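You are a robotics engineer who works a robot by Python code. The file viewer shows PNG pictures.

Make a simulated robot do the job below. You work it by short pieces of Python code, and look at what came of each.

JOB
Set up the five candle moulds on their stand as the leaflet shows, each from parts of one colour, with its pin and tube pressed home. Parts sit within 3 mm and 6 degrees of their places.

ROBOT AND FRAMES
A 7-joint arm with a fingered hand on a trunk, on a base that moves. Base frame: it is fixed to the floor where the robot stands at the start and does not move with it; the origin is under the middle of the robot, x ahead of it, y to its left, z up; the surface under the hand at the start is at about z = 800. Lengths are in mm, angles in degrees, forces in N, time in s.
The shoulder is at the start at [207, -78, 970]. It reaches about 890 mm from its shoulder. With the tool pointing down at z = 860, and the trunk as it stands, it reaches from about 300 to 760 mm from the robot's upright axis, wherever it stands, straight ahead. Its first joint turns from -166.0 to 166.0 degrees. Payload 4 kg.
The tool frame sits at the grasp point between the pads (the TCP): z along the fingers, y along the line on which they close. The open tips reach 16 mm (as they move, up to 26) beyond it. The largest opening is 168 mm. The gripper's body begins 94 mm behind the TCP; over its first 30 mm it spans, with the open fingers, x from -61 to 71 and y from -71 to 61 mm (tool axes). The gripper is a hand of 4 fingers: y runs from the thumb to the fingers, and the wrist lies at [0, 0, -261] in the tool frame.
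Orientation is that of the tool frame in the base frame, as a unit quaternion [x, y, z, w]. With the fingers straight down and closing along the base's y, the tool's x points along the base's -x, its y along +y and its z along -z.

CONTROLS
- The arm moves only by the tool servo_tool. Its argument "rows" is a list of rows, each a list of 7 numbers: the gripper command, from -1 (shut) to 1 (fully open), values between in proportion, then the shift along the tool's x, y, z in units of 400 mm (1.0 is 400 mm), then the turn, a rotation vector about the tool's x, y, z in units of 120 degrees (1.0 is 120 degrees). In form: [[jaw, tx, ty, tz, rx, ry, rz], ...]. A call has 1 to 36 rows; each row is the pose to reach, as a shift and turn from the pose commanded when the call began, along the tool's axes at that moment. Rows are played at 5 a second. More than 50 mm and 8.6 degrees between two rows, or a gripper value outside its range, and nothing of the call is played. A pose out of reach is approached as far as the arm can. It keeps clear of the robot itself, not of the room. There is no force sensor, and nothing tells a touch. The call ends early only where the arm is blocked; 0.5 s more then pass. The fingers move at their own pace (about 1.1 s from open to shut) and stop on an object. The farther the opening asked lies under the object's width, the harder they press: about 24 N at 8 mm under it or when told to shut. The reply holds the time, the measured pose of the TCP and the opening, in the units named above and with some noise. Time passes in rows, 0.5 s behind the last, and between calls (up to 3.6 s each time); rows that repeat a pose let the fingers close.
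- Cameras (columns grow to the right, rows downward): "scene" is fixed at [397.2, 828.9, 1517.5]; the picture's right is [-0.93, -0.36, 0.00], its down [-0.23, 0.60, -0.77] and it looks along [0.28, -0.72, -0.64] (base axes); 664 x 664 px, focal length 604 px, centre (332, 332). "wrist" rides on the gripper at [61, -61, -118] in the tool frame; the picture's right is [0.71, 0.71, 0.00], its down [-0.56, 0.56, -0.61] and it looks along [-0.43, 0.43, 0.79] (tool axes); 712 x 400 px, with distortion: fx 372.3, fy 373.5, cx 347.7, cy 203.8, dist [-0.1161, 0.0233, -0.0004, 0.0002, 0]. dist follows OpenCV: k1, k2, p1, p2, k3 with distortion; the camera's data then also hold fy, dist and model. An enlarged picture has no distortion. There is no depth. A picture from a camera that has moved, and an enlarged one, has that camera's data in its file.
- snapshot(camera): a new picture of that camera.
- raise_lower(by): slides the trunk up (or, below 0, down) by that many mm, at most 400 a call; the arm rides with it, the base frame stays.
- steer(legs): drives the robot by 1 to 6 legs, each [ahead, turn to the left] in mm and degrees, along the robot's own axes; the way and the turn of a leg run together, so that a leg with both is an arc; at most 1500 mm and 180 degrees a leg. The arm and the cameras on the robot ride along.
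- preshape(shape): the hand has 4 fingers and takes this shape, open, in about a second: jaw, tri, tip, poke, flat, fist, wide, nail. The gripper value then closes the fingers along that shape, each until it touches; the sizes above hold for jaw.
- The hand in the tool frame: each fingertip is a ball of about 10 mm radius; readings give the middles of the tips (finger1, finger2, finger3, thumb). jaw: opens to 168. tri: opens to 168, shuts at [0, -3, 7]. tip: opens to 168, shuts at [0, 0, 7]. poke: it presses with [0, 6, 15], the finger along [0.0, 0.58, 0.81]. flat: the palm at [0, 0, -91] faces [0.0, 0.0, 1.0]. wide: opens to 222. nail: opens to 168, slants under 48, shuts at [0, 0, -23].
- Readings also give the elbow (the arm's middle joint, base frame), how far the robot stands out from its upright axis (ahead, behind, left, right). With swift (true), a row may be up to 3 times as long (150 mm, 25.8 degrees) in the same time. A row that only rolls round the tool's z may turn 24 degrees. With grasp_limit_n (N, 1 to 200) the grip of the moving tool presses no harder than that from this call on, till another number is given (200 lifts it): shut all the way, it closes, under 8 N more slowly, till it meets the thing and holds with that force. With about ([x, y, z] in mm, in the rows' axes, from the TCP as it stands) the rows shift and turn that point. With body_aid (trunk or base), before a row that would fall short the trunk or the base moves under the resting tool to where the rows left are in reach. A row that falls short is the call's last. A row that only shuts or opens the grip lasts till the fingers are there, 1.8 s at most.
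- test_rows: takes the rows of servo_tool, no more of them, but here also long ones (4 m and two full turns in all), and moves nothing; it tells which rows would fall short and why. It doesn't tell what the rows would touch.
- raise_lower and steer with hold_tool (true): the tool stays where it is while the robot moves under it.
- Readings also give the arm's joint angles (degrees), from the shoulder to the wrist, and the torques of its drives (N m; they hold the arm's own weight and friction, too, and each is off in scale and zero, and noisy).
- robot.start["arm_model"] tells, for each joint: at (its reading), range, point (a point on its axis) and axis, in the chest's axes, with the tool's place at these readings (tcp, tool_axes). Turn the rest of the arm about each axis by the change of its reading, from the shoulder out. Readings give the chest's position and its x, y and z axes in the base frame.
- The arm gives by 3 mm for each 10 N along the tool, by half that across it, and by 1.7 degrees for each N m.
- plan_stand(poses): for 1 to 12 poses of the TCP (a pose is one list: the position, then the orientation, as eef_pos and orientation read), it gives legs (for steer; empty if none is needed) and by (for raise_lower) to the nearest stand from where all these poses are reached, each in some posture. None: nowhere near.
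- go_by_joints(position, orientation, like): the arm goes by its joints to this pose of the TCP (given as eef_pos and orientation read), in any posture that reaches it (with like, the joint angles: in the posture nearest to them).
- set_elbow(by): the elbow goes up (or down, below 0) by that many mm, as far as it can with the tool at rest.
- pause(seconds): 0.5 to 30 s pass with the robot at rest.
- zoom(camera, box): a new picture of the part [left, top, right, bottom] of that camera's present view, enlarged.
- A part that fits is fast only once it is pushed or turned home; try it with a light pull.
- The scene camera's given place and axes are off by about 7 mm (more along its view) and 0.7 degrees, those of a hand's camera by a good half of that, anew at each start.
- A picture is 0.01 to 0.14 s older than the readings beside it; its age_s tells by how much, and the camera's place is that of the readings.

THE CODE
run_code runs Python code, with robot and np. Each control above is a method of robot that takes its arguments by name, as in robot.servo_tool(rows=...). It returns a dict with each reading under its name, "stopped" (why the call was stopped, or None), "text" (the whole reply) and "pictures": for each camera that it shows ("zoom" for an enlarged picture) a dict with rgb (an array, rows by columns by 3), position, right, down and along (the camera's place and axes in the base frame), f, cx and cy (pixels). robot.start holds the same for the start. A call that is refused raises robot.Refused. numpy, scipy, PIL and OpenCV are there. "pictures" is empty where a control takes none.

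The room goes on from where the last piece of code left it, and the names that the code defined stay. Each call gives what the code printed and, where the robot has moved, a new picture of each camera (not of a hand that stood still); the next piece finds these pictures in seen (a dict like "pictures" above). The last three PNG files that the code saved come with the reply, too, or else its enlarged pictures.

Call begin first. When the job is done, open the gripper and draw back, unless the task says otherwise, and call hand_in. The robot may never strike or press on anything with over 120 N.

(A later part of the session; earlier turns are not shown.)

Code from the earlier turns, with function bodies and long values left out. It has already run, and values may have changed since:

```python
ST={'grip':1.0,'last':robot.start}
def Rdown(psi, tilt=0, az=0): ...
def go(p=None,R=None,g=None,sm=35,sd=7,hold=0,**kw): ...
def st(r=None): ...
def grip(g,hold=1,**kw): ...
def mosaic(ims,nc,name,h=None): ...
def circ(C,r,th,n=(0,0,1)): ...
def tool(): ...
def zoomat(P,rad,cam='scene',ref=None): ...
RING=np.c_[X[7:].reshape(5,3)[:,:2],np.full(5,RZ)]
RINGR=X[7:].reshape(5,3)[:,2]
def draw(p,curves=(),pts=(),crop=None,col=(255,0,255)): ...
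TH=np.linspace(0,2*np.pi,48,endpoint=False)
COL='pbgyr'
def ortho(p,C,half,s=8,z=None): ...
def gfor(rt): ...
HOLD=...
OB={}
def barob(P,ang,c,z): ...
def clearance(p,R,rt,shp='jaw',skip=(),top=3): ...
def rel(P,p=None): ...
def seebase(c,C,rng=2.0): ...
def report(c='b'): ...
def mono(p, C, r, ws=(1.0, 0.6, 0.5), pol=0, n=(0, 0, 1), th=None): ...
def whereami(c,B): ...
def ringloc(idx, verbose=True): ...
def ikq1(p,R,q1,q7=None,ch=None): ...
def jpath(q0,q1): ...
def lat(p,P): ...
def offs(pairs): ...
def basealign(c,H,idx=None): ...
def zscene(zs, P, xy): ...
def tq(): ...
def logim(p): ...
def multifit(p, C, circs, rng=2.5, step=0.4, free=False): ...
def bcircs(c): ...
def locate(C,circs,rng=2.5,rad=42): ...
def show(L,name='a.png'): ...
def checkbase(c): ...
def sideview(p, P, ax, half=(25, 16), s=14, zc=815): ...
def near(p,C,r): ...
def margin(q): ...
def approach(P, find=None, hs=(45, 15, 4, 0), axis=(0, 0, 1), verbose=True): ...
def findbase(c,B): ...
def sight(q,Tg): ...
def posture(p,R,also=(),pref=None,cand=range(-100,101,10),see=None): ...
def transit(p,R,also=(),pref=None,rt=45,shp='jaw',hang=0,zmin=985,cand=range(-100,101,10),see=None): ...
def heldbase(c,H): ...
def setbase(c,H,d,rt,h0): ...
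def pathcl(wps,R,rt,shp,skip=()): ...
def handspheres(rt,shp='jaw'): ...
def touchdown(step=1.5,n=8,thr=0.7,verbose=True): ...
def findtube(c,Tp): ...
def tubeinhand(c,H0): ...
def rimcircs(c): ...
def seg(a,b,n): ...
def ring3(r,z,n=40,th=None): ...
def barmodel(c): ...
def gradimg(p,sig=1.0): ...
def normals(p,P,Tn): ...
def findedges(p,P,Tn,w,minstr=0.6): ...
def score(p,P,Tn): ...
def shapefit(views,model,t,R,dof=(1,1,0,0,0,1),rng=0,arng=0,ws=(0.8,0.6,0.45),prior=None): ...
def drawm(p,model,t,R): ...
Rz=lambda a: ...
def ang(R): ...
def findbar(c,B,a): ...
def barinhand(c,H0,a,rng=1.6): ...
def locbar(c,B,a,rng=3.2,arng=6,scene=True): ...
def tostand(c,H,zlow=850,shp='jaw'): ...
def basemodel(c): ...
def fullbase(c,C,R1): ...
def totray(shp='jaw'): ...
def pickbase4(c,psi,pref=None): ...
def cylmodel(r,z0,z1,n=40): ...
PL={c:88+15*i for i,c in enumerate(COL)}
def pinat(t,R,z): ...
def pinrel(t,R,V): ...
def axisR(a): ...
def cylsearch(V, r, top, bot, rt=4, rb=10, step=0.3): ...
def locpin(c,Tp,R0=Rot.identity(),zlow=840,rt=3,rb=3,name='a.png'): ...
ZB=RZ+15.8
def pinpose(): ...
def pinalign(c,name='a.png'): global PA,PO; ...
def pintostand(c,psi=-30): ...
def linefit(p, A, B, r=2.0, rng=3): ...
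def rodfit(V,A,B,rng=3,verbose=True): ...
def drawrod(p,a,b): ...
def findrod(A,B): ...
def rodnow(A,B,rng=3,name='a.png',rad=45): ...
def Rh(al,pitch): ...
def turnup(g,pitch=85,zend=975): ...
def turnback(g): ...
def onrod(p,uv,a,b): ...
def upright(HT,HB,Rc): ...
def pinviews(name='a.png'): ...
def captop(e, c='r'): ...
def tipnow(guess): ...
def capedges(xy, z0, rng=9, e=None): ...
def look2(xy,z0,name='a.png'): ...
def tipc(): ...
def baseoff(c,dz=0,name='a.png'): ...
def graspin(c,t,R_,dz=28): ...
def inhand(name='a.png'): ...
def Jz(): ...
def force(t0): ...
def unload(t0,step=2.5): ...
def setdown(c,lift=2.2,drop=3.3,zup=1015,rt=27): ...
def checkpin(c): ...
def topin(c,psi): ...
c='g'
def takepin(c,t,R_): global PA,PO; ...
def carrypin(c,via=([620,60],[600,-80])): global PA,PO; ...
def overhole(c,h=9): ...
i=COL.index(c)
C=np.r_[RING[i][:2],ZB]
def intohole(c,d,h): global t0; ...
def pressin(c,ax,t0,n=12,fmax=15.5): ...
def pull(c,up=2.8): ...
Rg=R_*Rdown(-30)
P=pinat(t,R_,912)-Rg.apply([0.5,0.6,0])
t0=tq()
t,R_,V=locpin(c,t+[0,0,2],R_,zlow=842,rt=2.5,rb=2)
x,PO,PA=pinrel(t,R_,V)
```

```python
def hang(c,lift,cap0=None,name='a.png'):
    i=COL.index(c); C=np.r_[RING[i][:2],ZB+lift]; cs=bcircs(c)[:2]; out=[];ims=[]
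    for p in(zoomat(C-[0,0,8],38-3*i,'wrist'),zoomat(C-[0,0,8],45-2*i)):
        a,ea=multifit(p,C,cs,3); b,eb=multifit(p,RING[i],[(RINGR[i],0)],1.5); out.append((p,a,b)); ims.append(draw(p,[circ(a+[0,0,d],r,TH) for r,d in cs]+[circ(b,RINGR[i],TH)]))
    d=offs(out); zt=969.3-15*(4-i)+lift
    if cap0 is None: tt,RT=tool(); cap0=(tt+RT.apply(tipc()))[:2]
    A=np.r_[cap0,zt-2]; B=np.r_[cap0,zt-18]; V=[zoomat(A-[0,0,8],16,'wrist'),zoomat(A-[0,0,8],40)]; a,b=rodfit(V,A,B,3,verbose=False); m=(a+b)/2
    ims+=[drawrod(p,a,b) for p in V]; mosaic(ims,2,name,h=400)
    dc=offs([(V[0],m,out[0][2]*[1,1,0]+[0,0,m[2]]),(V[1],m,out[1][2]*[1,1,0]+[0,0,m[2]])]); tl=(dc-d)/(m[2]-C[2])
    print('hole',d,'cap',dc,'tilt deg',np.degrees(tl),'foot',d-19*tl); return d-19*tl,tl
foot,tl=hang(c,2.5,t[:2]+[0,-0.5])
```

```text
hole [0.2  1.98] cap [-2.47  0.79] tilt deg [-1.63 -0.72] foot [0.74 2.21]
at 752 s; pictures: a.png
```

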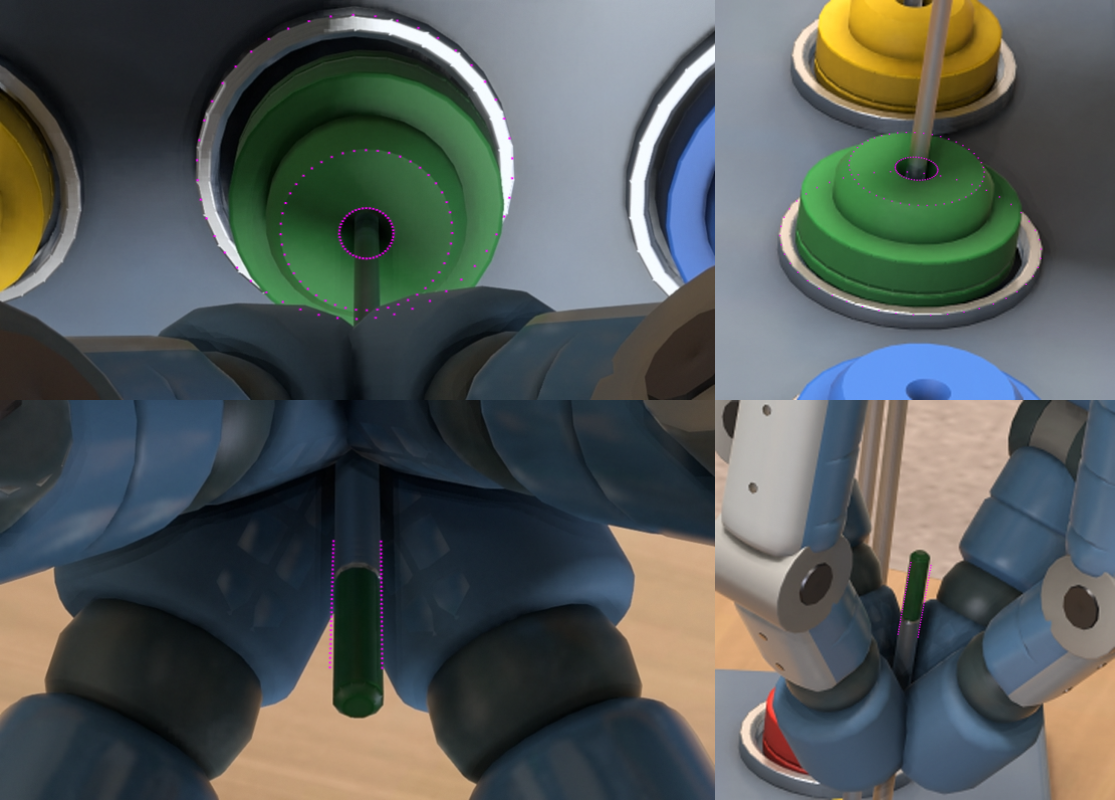

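```python
def correct(c,foot,tl,lift,gain=1.0,dz=0):
    i=COL.index(c); F=np.r_[RING[i][:2]+foot,816+lift]; Q=axisR(np.r_[tl*gain,1]).inv(); p,Rc=ST['cmd']
    go(F+Q.apply(p-F)+np.r_[-foot*gain,dz],Q*Rc,sm=2,sd=1,hold=1)
correct(c,foot,tl,2.5); foot,tl=hang(c,2.5)
```

```text
hole [ 0.41 -0.86] cap [-0.34  0.12] tilt deg [-0.46  0.6 ] foot [ 0.57 -1.06]
at 753 s; pictures: scene, wrist, a.png
```

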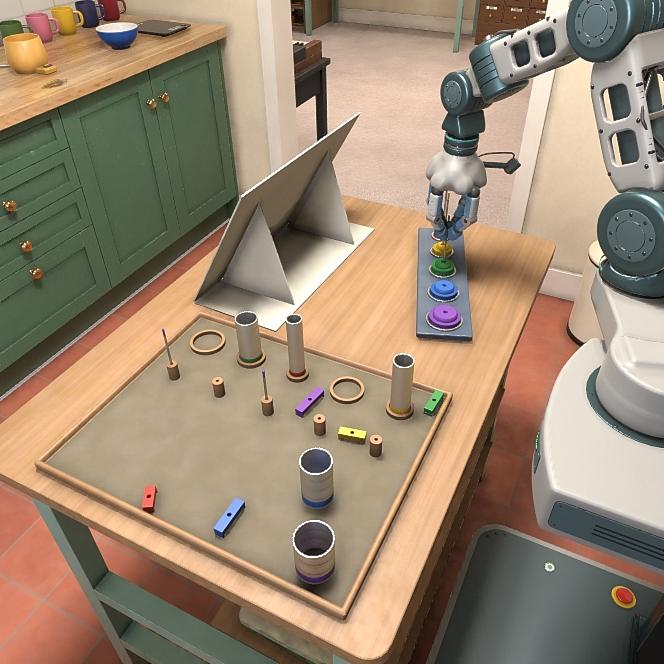

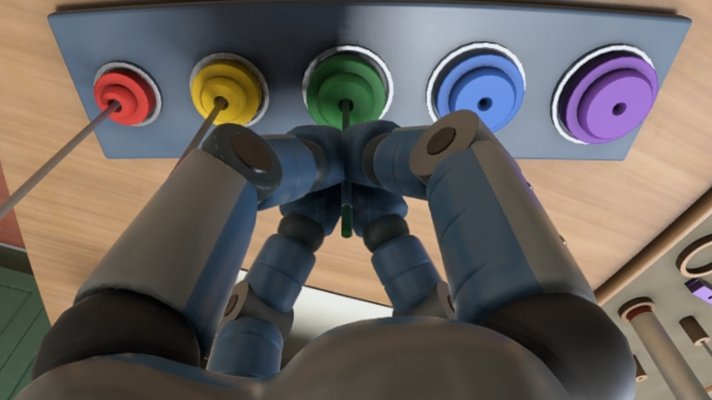

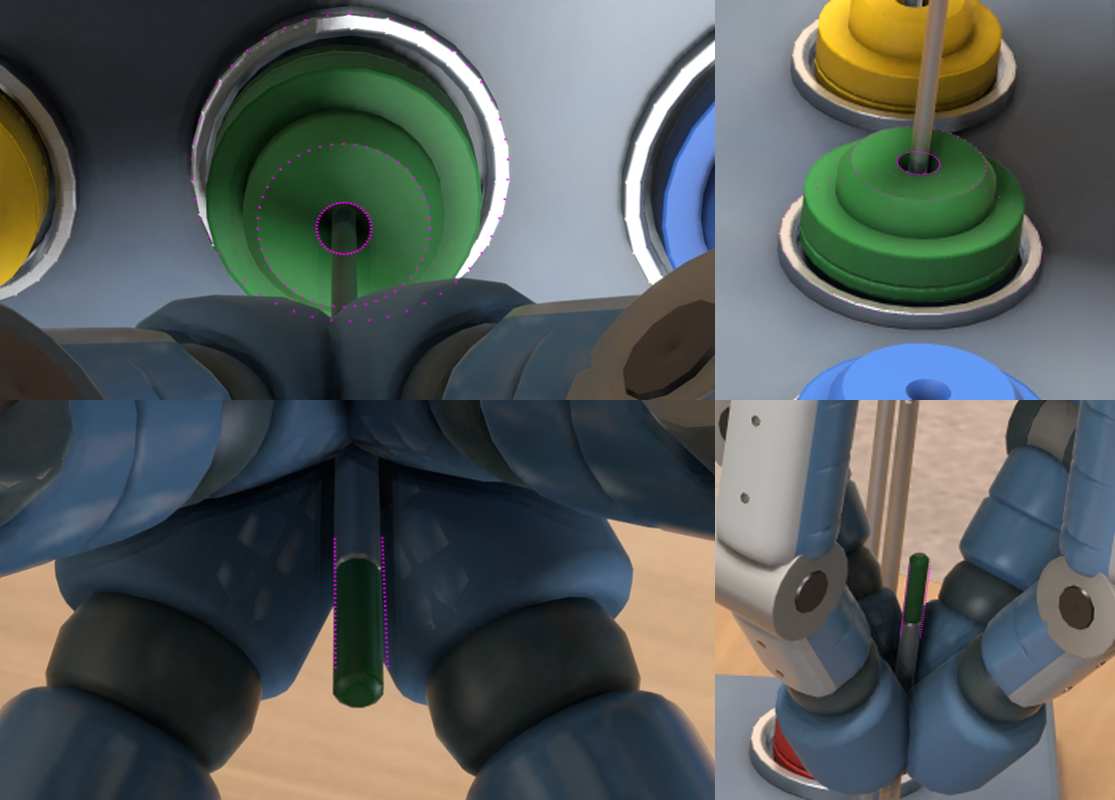

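```python
correct(c,foot,tl,2.5,gain=0.7,dz=-1); foot,tl=hang(c,1.5)
correct(c,foot,tl,1.5,gain=0.5,dz=-1.5); print(force(t0)); foot,tl=hang(c,0.3)
for k in range(3):
    go(ST['cmd'][0]-[0,0,1],hold=1); F=force(t0); print(F)
    if F>2: break
foot,tl=hang(c,0)
```

```text
hole [0.18 0.61] cap [-0.06 -0.37] tilt deg [-0.15 -0.6 ] foot [0.23 0.81]
-0.08702929045635112
hole [-0.63  0.06] cap [-0.04 -0.79] tilt deg [ 0.36 -0.52] foot [-0.75  0.23]
0.0760447340342594
0.6453260661023348
3.0732899994614122
hole [-0.4  -0.52] cap [-0.48 -0.01] tilt deg [-0.05  0.31] foot [-0.39 -0.63]
at 758 s; pictures: scene, wrist, a.png
```

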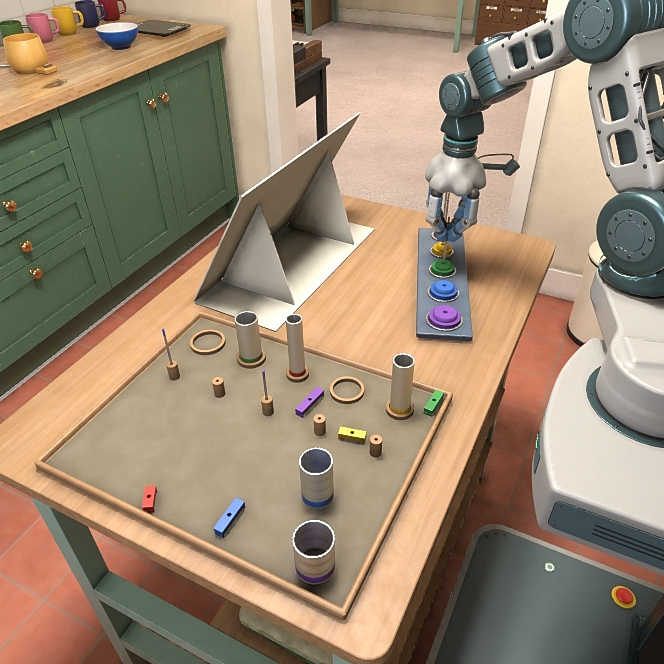

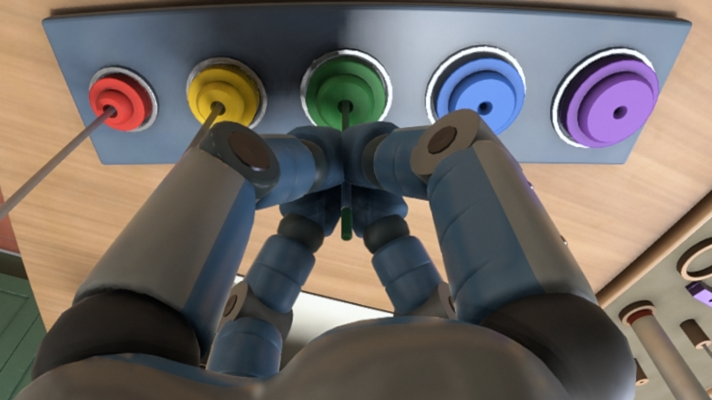

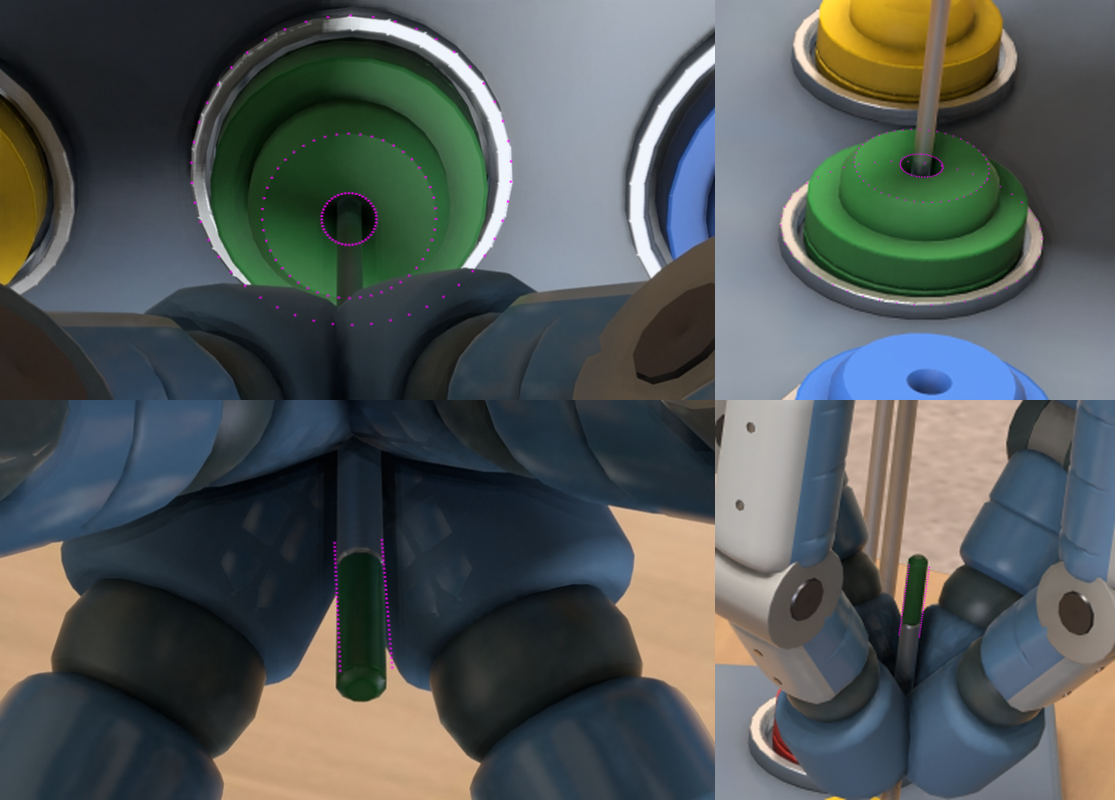

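```python
def letgo(c,zup=1015):
    grip(gfor(27),hold=3); go(ST['cmd'][0]*[1,1,0]+[0,0,zup],sm=15,hold=1); go(R=Rdown(-30),hold=1); st(); print('base off',baseoff(c,0,'b.png')); checkpin(c)
letgo(c)
```

```text
pos [ 577.5 -221.  1014.6] err [-0.11  0.96 -0.4 ] angerr [0.14 0.08 0.09] gap 35.1 q [71.3, -40.9, 15.5, 95.8, -0.1, 68.8, -95.2] base [168.2, 163.9, -5.2] trunk [-586.0, 4.0] t 762.2
   [-0.2  -0.59] ring [-0.71 -0.34] 0.04 0.1
   [-0.27 -1.29] ring [-0.04  0.29] 0.04 0.12
base off [-0.39 -0.63]
g tip [ 579.01 -219.82  939.3 ] axis [0.1 0. ] 0.07
cap 0.6500000000180535
at 762 s; pictures: scene, wrist, b.png, a.png
```

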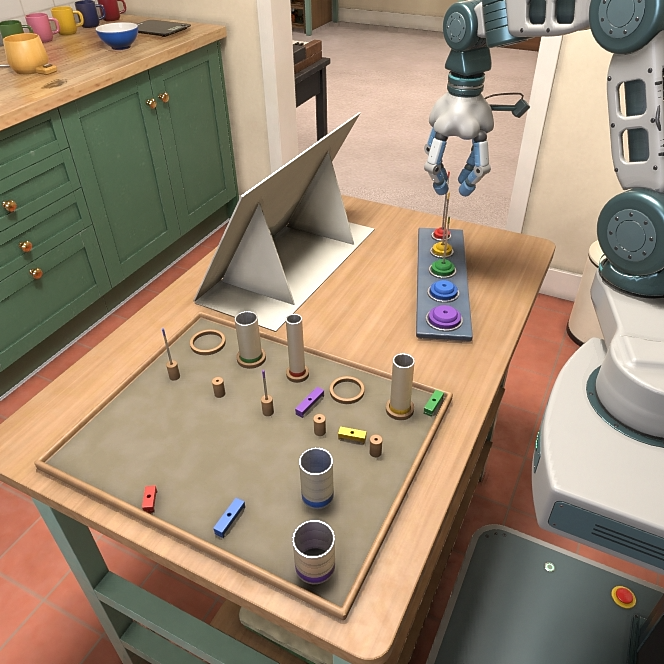

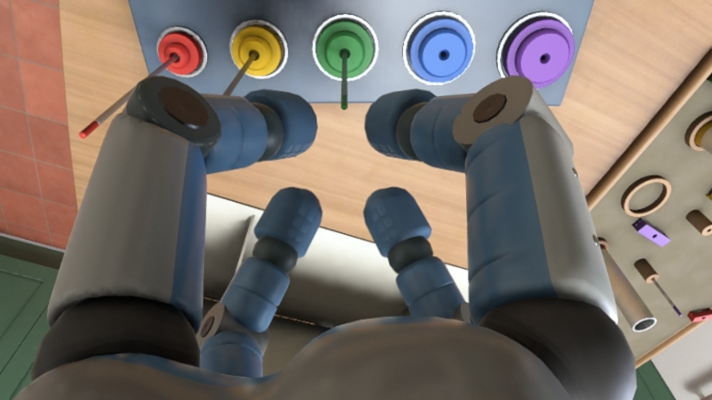

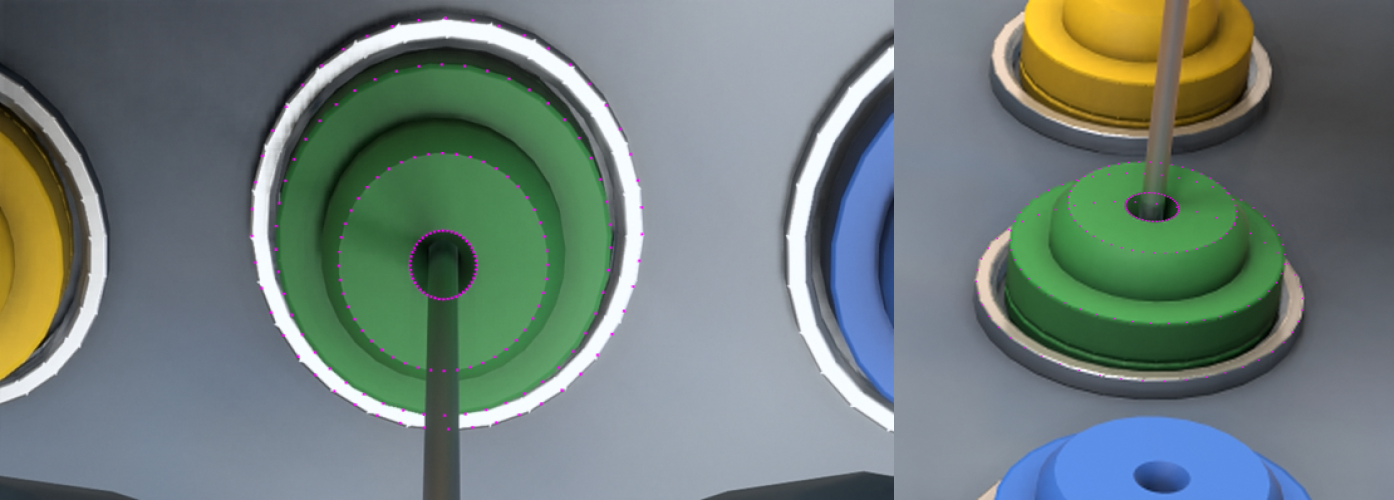

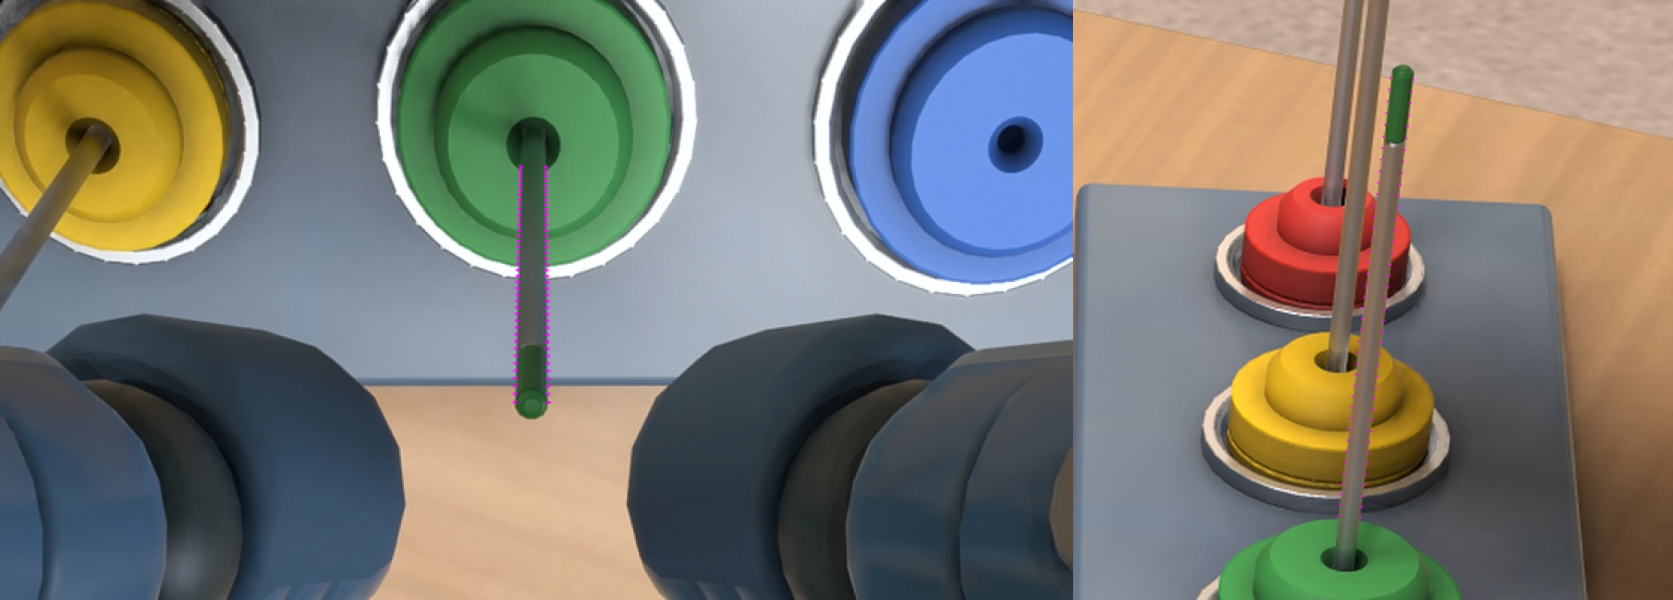

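```python
c='b'; Tp=np.r_[HOLD[c],909.8]
for psi in(-5,-20,-35):
  for tilt in(0,3):
    Rg=Rdown(psi,tilt,5); sc,qs=posture(np.r_[HOLD[c],1000],Rg,[(np.r_[HOLD[c],888],Rg)],None,range(-100,101,10),Tp); print(psi,tilt,round(sc,1),[q.round() for q in qs],clearance(np.r_[HOLD[c],888],Rg,27,skip=('pin_b',)))
```

```text
-5 0 1060.0 [array([-10.,  -1.,  66.,  15.,   0.,  99., -79.])] [(36.3, 'hold_b'), (57.7, 'hold_y'), (63.5, 'rim')]
-5 3 19.9 [array([-10.,  -1.,  54.,  36.,   1.,  86., -80.]), array([-10.,  -1.,  57.,  54.,   0.,  66., -79.])] [(34.9, 'hold_b'), (56.5, 'hold_y'), (64.2, 'wring_p')]
-20 0 1060.0 [array([-10.,  -1.,  66.,  15.,   0.,  99., -64.])] [(36.3, 'hold_b'), (56.5, 'tube_g'), (58.8, 'hold_y')]
-20 3 19.9 [array([-10.,  -1.,  54.,  36.,   1.,  86., -65.]), array([-10.,  -1.,  57.,  54.,   0.,  66., -64.])] [(35.0, 'hold_b'), (54.0, 'tube_g'), (57.9, 'hold_y')]
-35 0 1060.0 [array([-10.,  -1.,  66.,  15.,   0.,  99., -49.])] [(36.3, 'hold_b'), (48.5, 'tube_g'), (61.7, 'hold_y')]
-35 3 19.9 [array([-10.,  -1.,  54.,  36.,   1.,  86., -50.]), array([-10.,  -1.,  57.,  54.,   0.,  66., -49.])] [(35.2, 'hold_b'), (45.7, 'tube_g'), (61.4, 'hold_y')]
at 762 s; pictures: none, as the robot has not moved
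```

```python
Rg=Rdown(-12)
for z in(950,935,888): print(z,ikq1(np.r_[HOLD[c],z],Rg,-10))
totray('jaw')
transit([HOLD[c][0]-40,HOLD[c][1],1010],Rdown(-12,2,5),rt=27,see=Tp); st()
print(pathcl([ST['cmd'][0],[HOLD[c][0]-10,HOLD[c][1],960],Tp+[0,0,25]],Rg,27,'jaw',skip=('pin_b',)))
go([HOLD[c][0]-10,HOLD[c][1],960],Rg,sm=12); go(Tp+[0,0,25],sm=10,hold=1); st()
t,R_,V=locpin(c,Tp,zlow=842,rt=4,rb=2); print(rel(t),capedges(t[:2],Tp[2],6)[:2])
```

```text
950 (array([-10.  ,  -1.16,  60.21,  35.14,  -0.07,  84.65, -71.74]), np.float64(8.336722581497314e-07))
935 (array([-10.  ,  -1.17,  60.17,  38.2 ,  -0.04,  81.63, -71.77]), np.float64(3.335147215794249e-07))
888 (array([-10.  ,  -1.17,  62.2 ,  43.8 ,  -0.02,  74.01, -71.78]), np.float64(8.688553892768423e-08))
posture [array([ 50., -62.,  -8., 118.,  -0.,  70., -43.])] 5 path [ 577.82 -220.27 1029.72    0.  ] [ 617.66   60.   1041.01    0.01] (70.0, 'spin_y') None
posture [array([-10.,  -2.,  40.,  59.,   0.,  79., -72.])] 5 path [ 599.57   60.82 1010.      0.11] [ 881.    234.5  1049.76    2.  ] (58.5, 'leaf') 204
pos [ 881.2  234.5 1009.9] err [ 0.2  0.  -0.1] angerr [-0.02  0.13  0.05] gap 35.1 q [-8.4, -4.0, 40.3, 58.4, 0.9, 79.4, -71.5] base [168.2, 163.9, -5.2] trunk [-586.0, 4.0] t 766.7
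[(87.6, 'tube_g'), (80.7, 'tube_g')]
pos [920.4 234.2 935. ] err [-0.6 -0.3  0.2] angerr [-0.13 -0.1   0.07] gap 35.1 q [-9.1, -2.5, 59.6, 39.0, 0.6, 81.4, -72.2] base [168.2, 163.9, -5.2] trunk [-586.0, 4.0] t 769.2
b tip [925.35 233.73 909.8 ] axis [0.24 0.02] 0.06
[-5.09  0.46 26.02] (np.float64(910.9000000000044), np.float64(894.7500000000191))
at 769 s; pictures: scene, wrist, a.png
```

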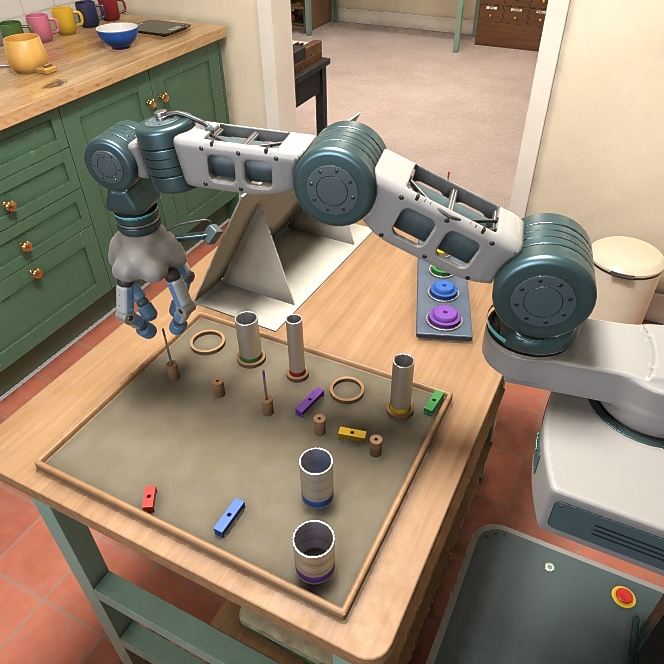

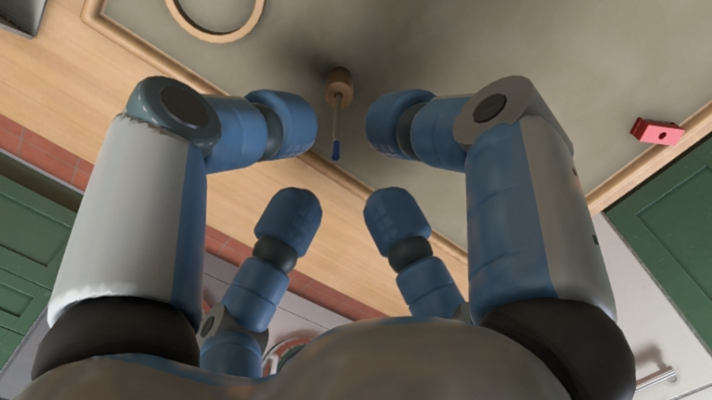

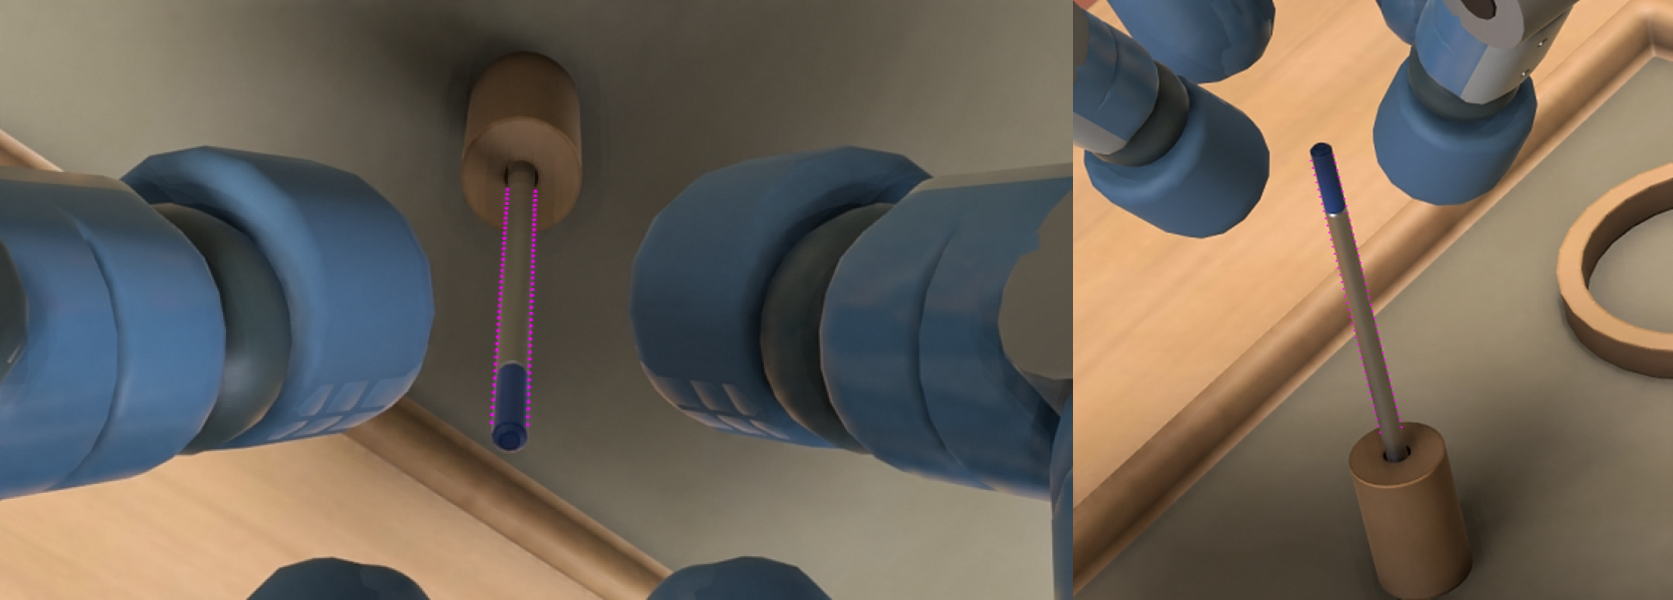

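```python
def takepin(c,t,R_,dz=22):
    global PO,PA
    hx,pc=graspin(c,t,R_,dz); z0=inhand()
    PO=np.r_[tipc()[:2],-(t[2]-tool()[0][2])]; PA=np.array([0,0,-1.]); print(PO)
    go(ST['cmd'][0]+[0,0,12],sm=4,hold=1); z1=inhand(); mosaic([z0,z1],2,'b.png'); print(ST['last']['fingertips']); st()
takepin(c,t,R_)
```

```text
holder [924.89 233.69] P [925.39 233.01 887.8 ] [(34.6, 'hold_b'), (61.0, 'hold_y'), (61.2, 'rim')]
 h 22 err [0.29 0.08 1.14] seen [0. 0. 0.] tq [-19.45  -4.57   0.12  -0.03]
 h 8 err [-0.19  0.05  0.24] seen [0. 0. 0.] tq [-19.67  -4.79   0.04  -0.02]
 h 0 err [ 0.49  0.13 -0.49] seen [0. 0. 0.] tq [-19.55  -4.69   0.07  -0.02]
[[7.1, 0.9, 7.5], [0.7, 11.3, 7.0], [-10.6, 0.2, 6.5], [0.2, -6.7, 7.0]] [-1.75  2.3   7.  ]
pinch at [928.08 235.02 880.4 ]
[ -1.75   2.3  -22.4 ]
[[7.1, 0.9, 7.5], [0.7, 11.3, 7.0], [-10.6, 0.2, 6.5], [0.2, -6.7, 7.0]]
pos [926.3 233.4 899.2] err [1.08 0.5  0.69] angerr [-0.13 -0.1   0.07] gap 0.1 q [-8.9, -2.6, 63.2, 39.6, 0.4, 77.0, -72.0] base [168.3, 163.9, -5.2] trunk [-586.0, 4.0] t 775.4
at 775 s; pictures: scene, wrist, b.png
```

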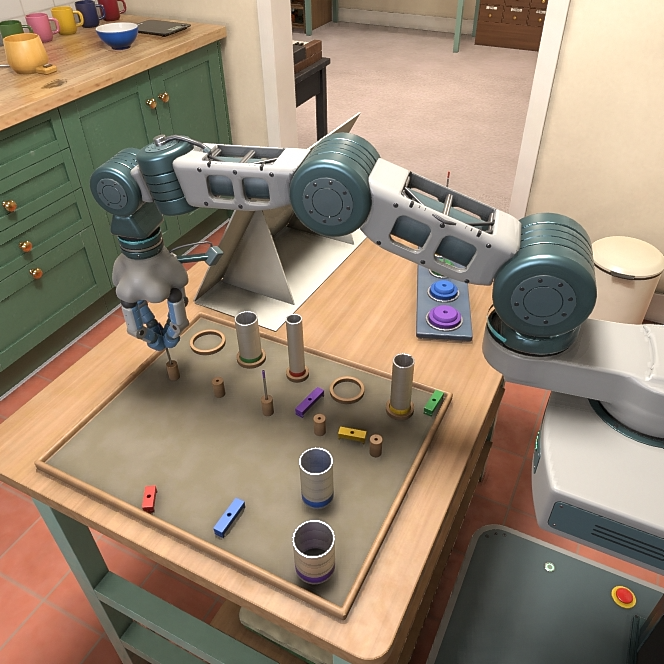

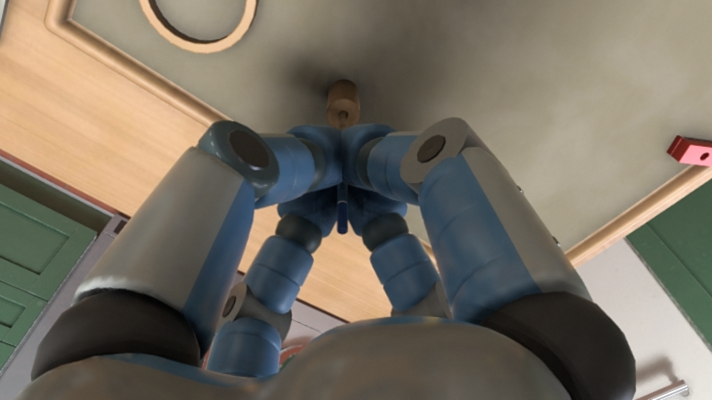

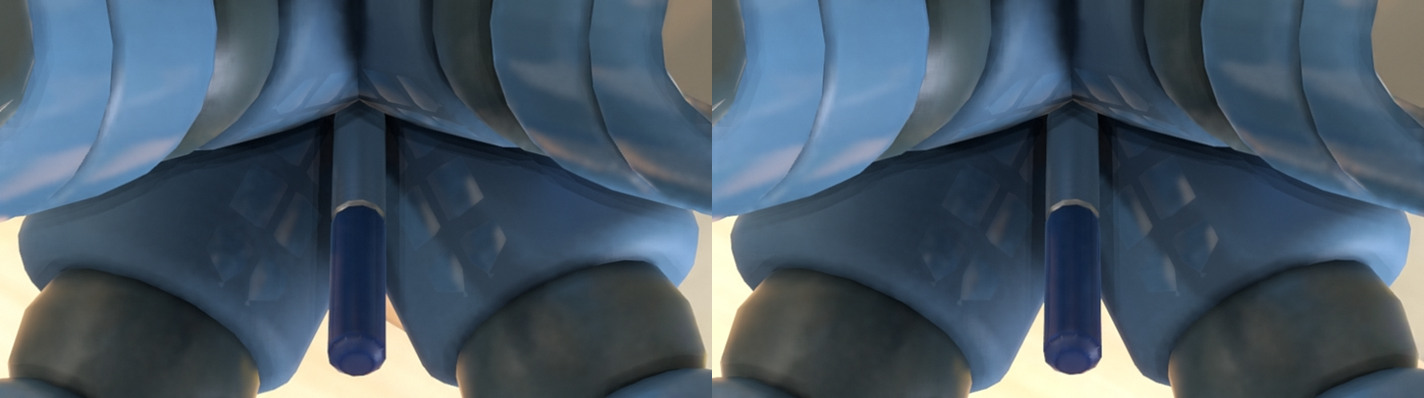

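```python
go(ST['cmd'][0]+[-2.5,-1,0],hold=1); go(ST['cmd'][0]+[0,0,30],sm=5,hold=1); st(); OB['pin_b']=[]; ims=[inhand()]
def carry2(c,wps):
    global PO,PA
    for p_,R2 in wps:
        cl=pathcl([ST['cmd'][0],p_],R2,10,'jaw'); assert cl[0][0]>25,cl
        r=go(p_,R2,sm=18,hold=1); st(); assert not r['stopped']
    ims.append(inhand()); mosaic(ims,2,'b.png')
    PO=np.r_[tipc()[:2],PO[2]]; PA=np.array([0,0,-1.]); Tp,Rq=pinpose()
    t,R_,V=locpin(c,Tp,Rq,zlow=Tp[2]-PL[c]+4,rt=2.5,rb=6); x,PO,PA=pinrel(t,R_,V); print(x,PO,PA)
carry2(c,[([905,236,960],Rdown(-12)),([850,240,1030],Rdown(-15)),([700,110,1035],Rdown(-25)),([620,-40,1030],Rdown(-30))])
```

```text
pos [922.8 233.9 929.1] err [0.08 2.   0.59] angerr [-0.13 -0.1   0.07] gap 0.1 q [-8.9, -2.6, 60.8, 38.2, 0.6, 80.9, -72.3] base [168.2, 163.9, -5.2] trunk [-586.0, 4.0] t 778.2
pos [903.2 235.1 958.8] err [-1.8 -0.9 -1.2] angerr [-0.13 -0.1   0.07] gap 0.1 q [-8.4, -3.7, 52.0, 48.1, 0.6, 79.8, -71.5] base [168.3, 163.9, -5.2] trunk [-586.0, 4.0] t 779.5
pos [ 848.4  240.6 1030.9] err [-1.6  0.6  0.9] angerr [-0.04 -0.34  0.3 ] gap 0.1 q [-8.2, -5.3, 33.3, 65.8, -0.1, 80.7, -66.7] base [168.3, 163.9, -5.2] trunk [-586.0, 4.0] t 781.2
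pos [ 699.9  110.2 1034.8] err [-0.1  0.2 -0.2] angerr [-0.14 -0.09  0.4 ] gap 0.1 q [0.0, 1.7, -1.0, 112.0, 0.5, 68.8, -72.5] base [168.3, 163.9, -5.2] trunk [-586.0, 4.0] t 784.3
pos [ 620.4  -39.9 1029.4] err [ 0.4  0.1 -0.6] angerr [-0.    0.    0.34] gap 0.1 q [18.3, 6.1, -7.6, 120.2, -0.1, 67.5, -89.7] base [168.3, 163.9, -5.2] trunk [-586.0, 4.0] t 787.0
b tip [ 624.74  -43.18 1052.1 ] axis [ 2.51 -4.71] 0.13
[-3.5   0.59  6.5 ] [ -5.74  -0.83 -22.4 ] [-0.08 -0.05 -1.  ]
at 787 s; pictures: scene, wrist, b.png, a.png
```

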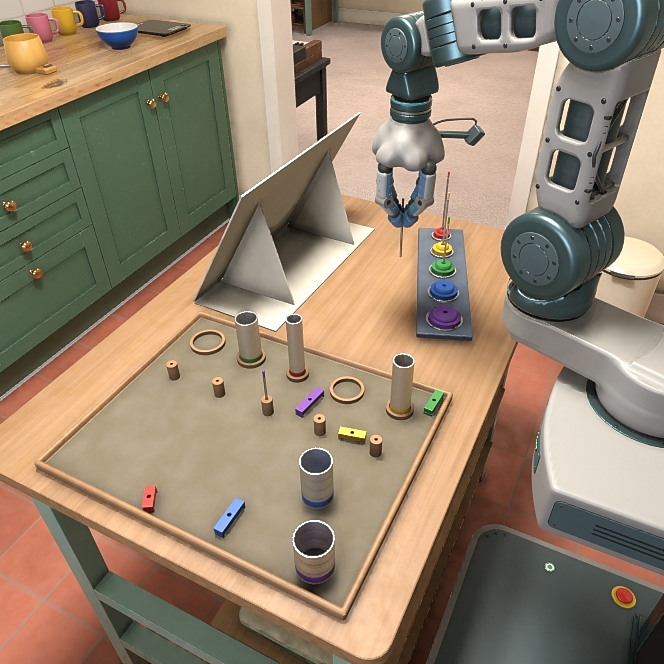

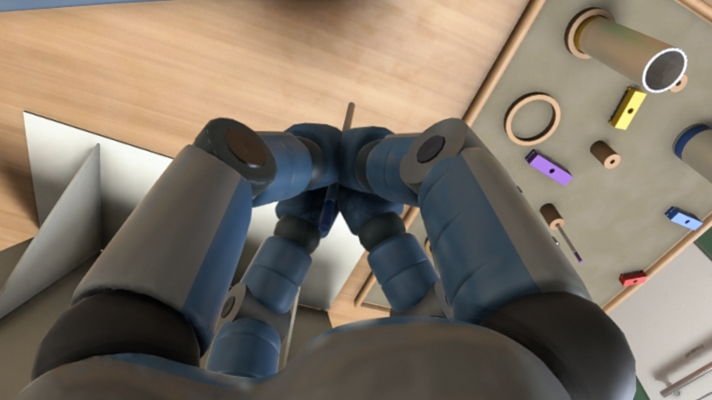

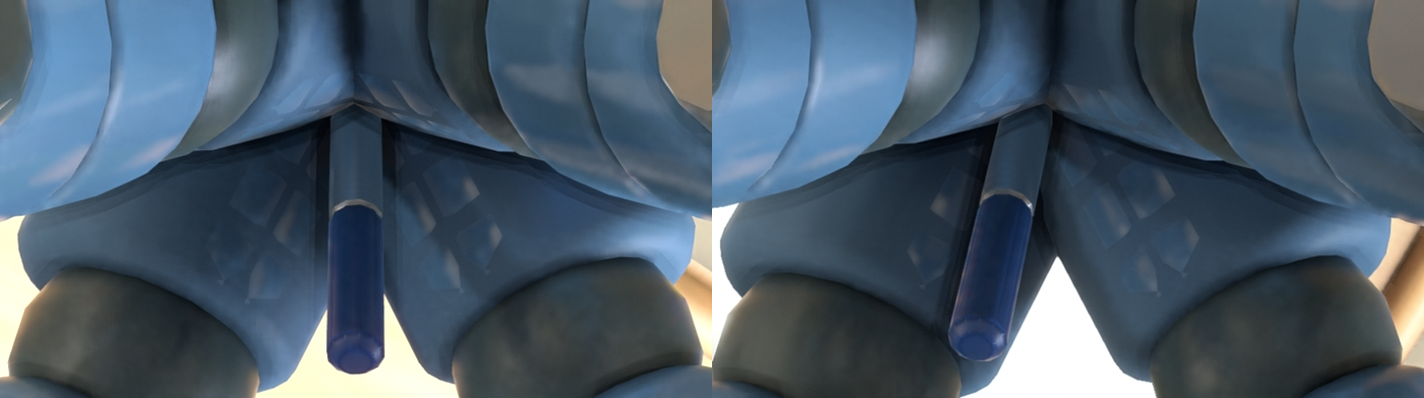

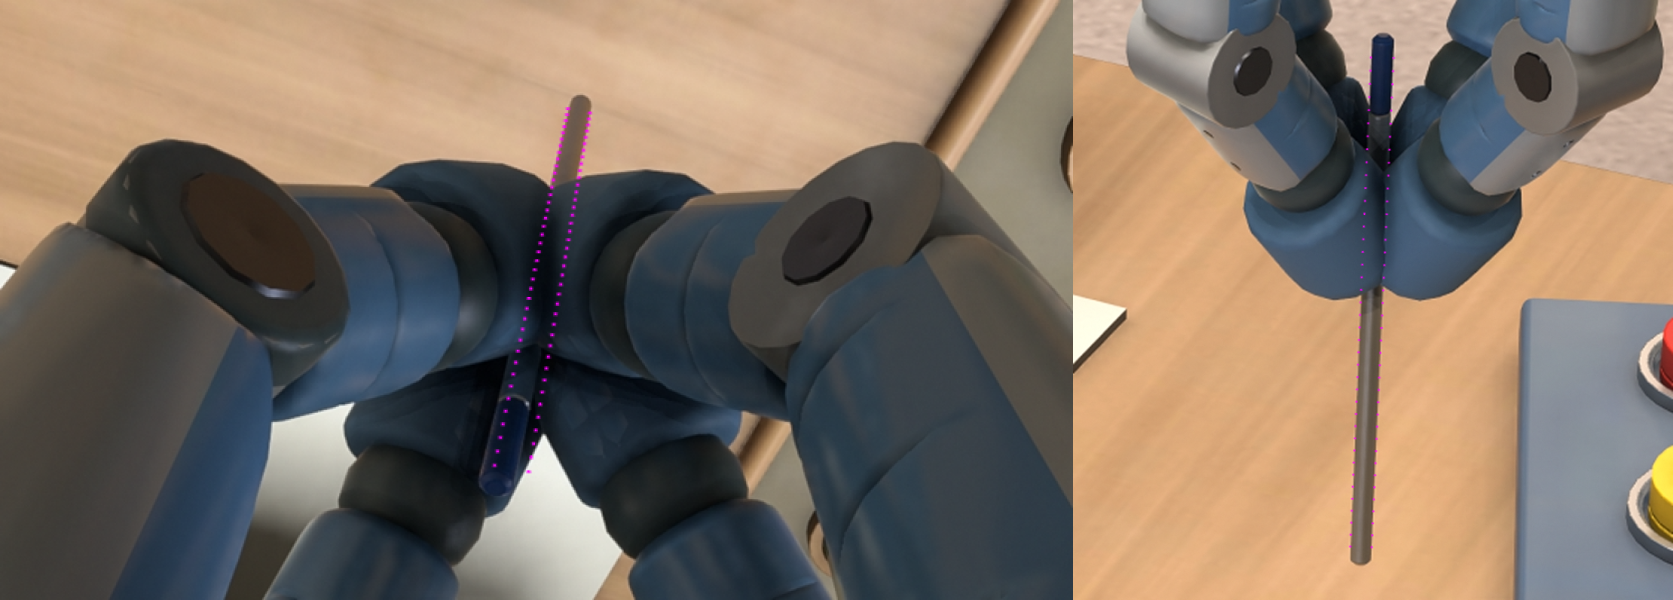

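```python
print(ST['last']['fingertips'])
Tp,Rq=pinpose(); t,R_,V=locpin(c,Tp+[0.4,-1.3,0],axisR(Rq.apply([0,0,1])+[0.005,-0.014,0]),zlow=Tp[2]-PL[c]+4,rt=1.5,rb=2); x,PO,PA=pinrel(t,R_,V); print(x,PO,PA)
def overhole(c,h=9,up=50):
    i=COL.index(c); C=np.r_[RING[i][:2],ZB]; Rp=Rdown(-30); Rp=axisR(Rp.apply(PA)).inv()*Rp; Bh=PO-PA*PL[c]
    Pp=C+[0,0,h]-Rp.apply(Bh); cl=pathcl([ST['cmd'][0],Pp+[0,0,up],Pp-[0,0,30]],Rp,27,'jaw',skip=('base_'+c,)); print(Pp,cl); assert min(x[0] for x in cl)>12
    go(Pp+[0,0,up],Rp,sm=18,sd=2); go(Pp,sm=12,hold=1); st(); print(ST['last']['fingertips']); return pinalign(c)
i=COL.index(c); C=np.r_[RING[i][:2],ZB]
d,h,ax=overhole(c,10,30)
```

```text
[[7.1, 0.2, 5.7], [0.0, 8.0, 6.3], [-12.6, 0.1, 7.1], [-0.6, -7.5, 7.4]]
b tip [ 625.23  -44.57 1052.1 ] axis [ 2.79 -5.59] 0.08
[-4.26 -0.05  6.5 ] [ -6.85  -1.8  -22.4 ] [-0.09 -0.06 -0.99]
[ 555.28 -140.99  925.35] [(48.4, 'spin_g'), (41.4, 'spin_g')]
pos [ 555.1 -142.1  925.1] err [-0.18 -1.11 -0.25] angerr [-0.14  0.08  0.06] gap 0.1 q [31.0, 7.5, -0.8, 136.6, 3.0, 38.3, -105.6] base [168.2, 163.9, -5.2] trunk [-586.0, 4.0] t 790.4
[[7.1, 0.2, 5.7], [0.0, 8.0, 6.3], [-11.8, 0.5, 8.0], [-0.6, -7.5, 7.4]]
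b tip [ 558.78 -144.46  948.83] axis [-0.91 -0.2 ] 0.06
  end [ 1.17 -0.27 10.51] hole w [-0.56 -0.71] s [-0.47  0.06] offset [1.52 0.43] 0.05 0.05 0.05
at 790 s; pictures: scene, wrist, a.png, b.png
```

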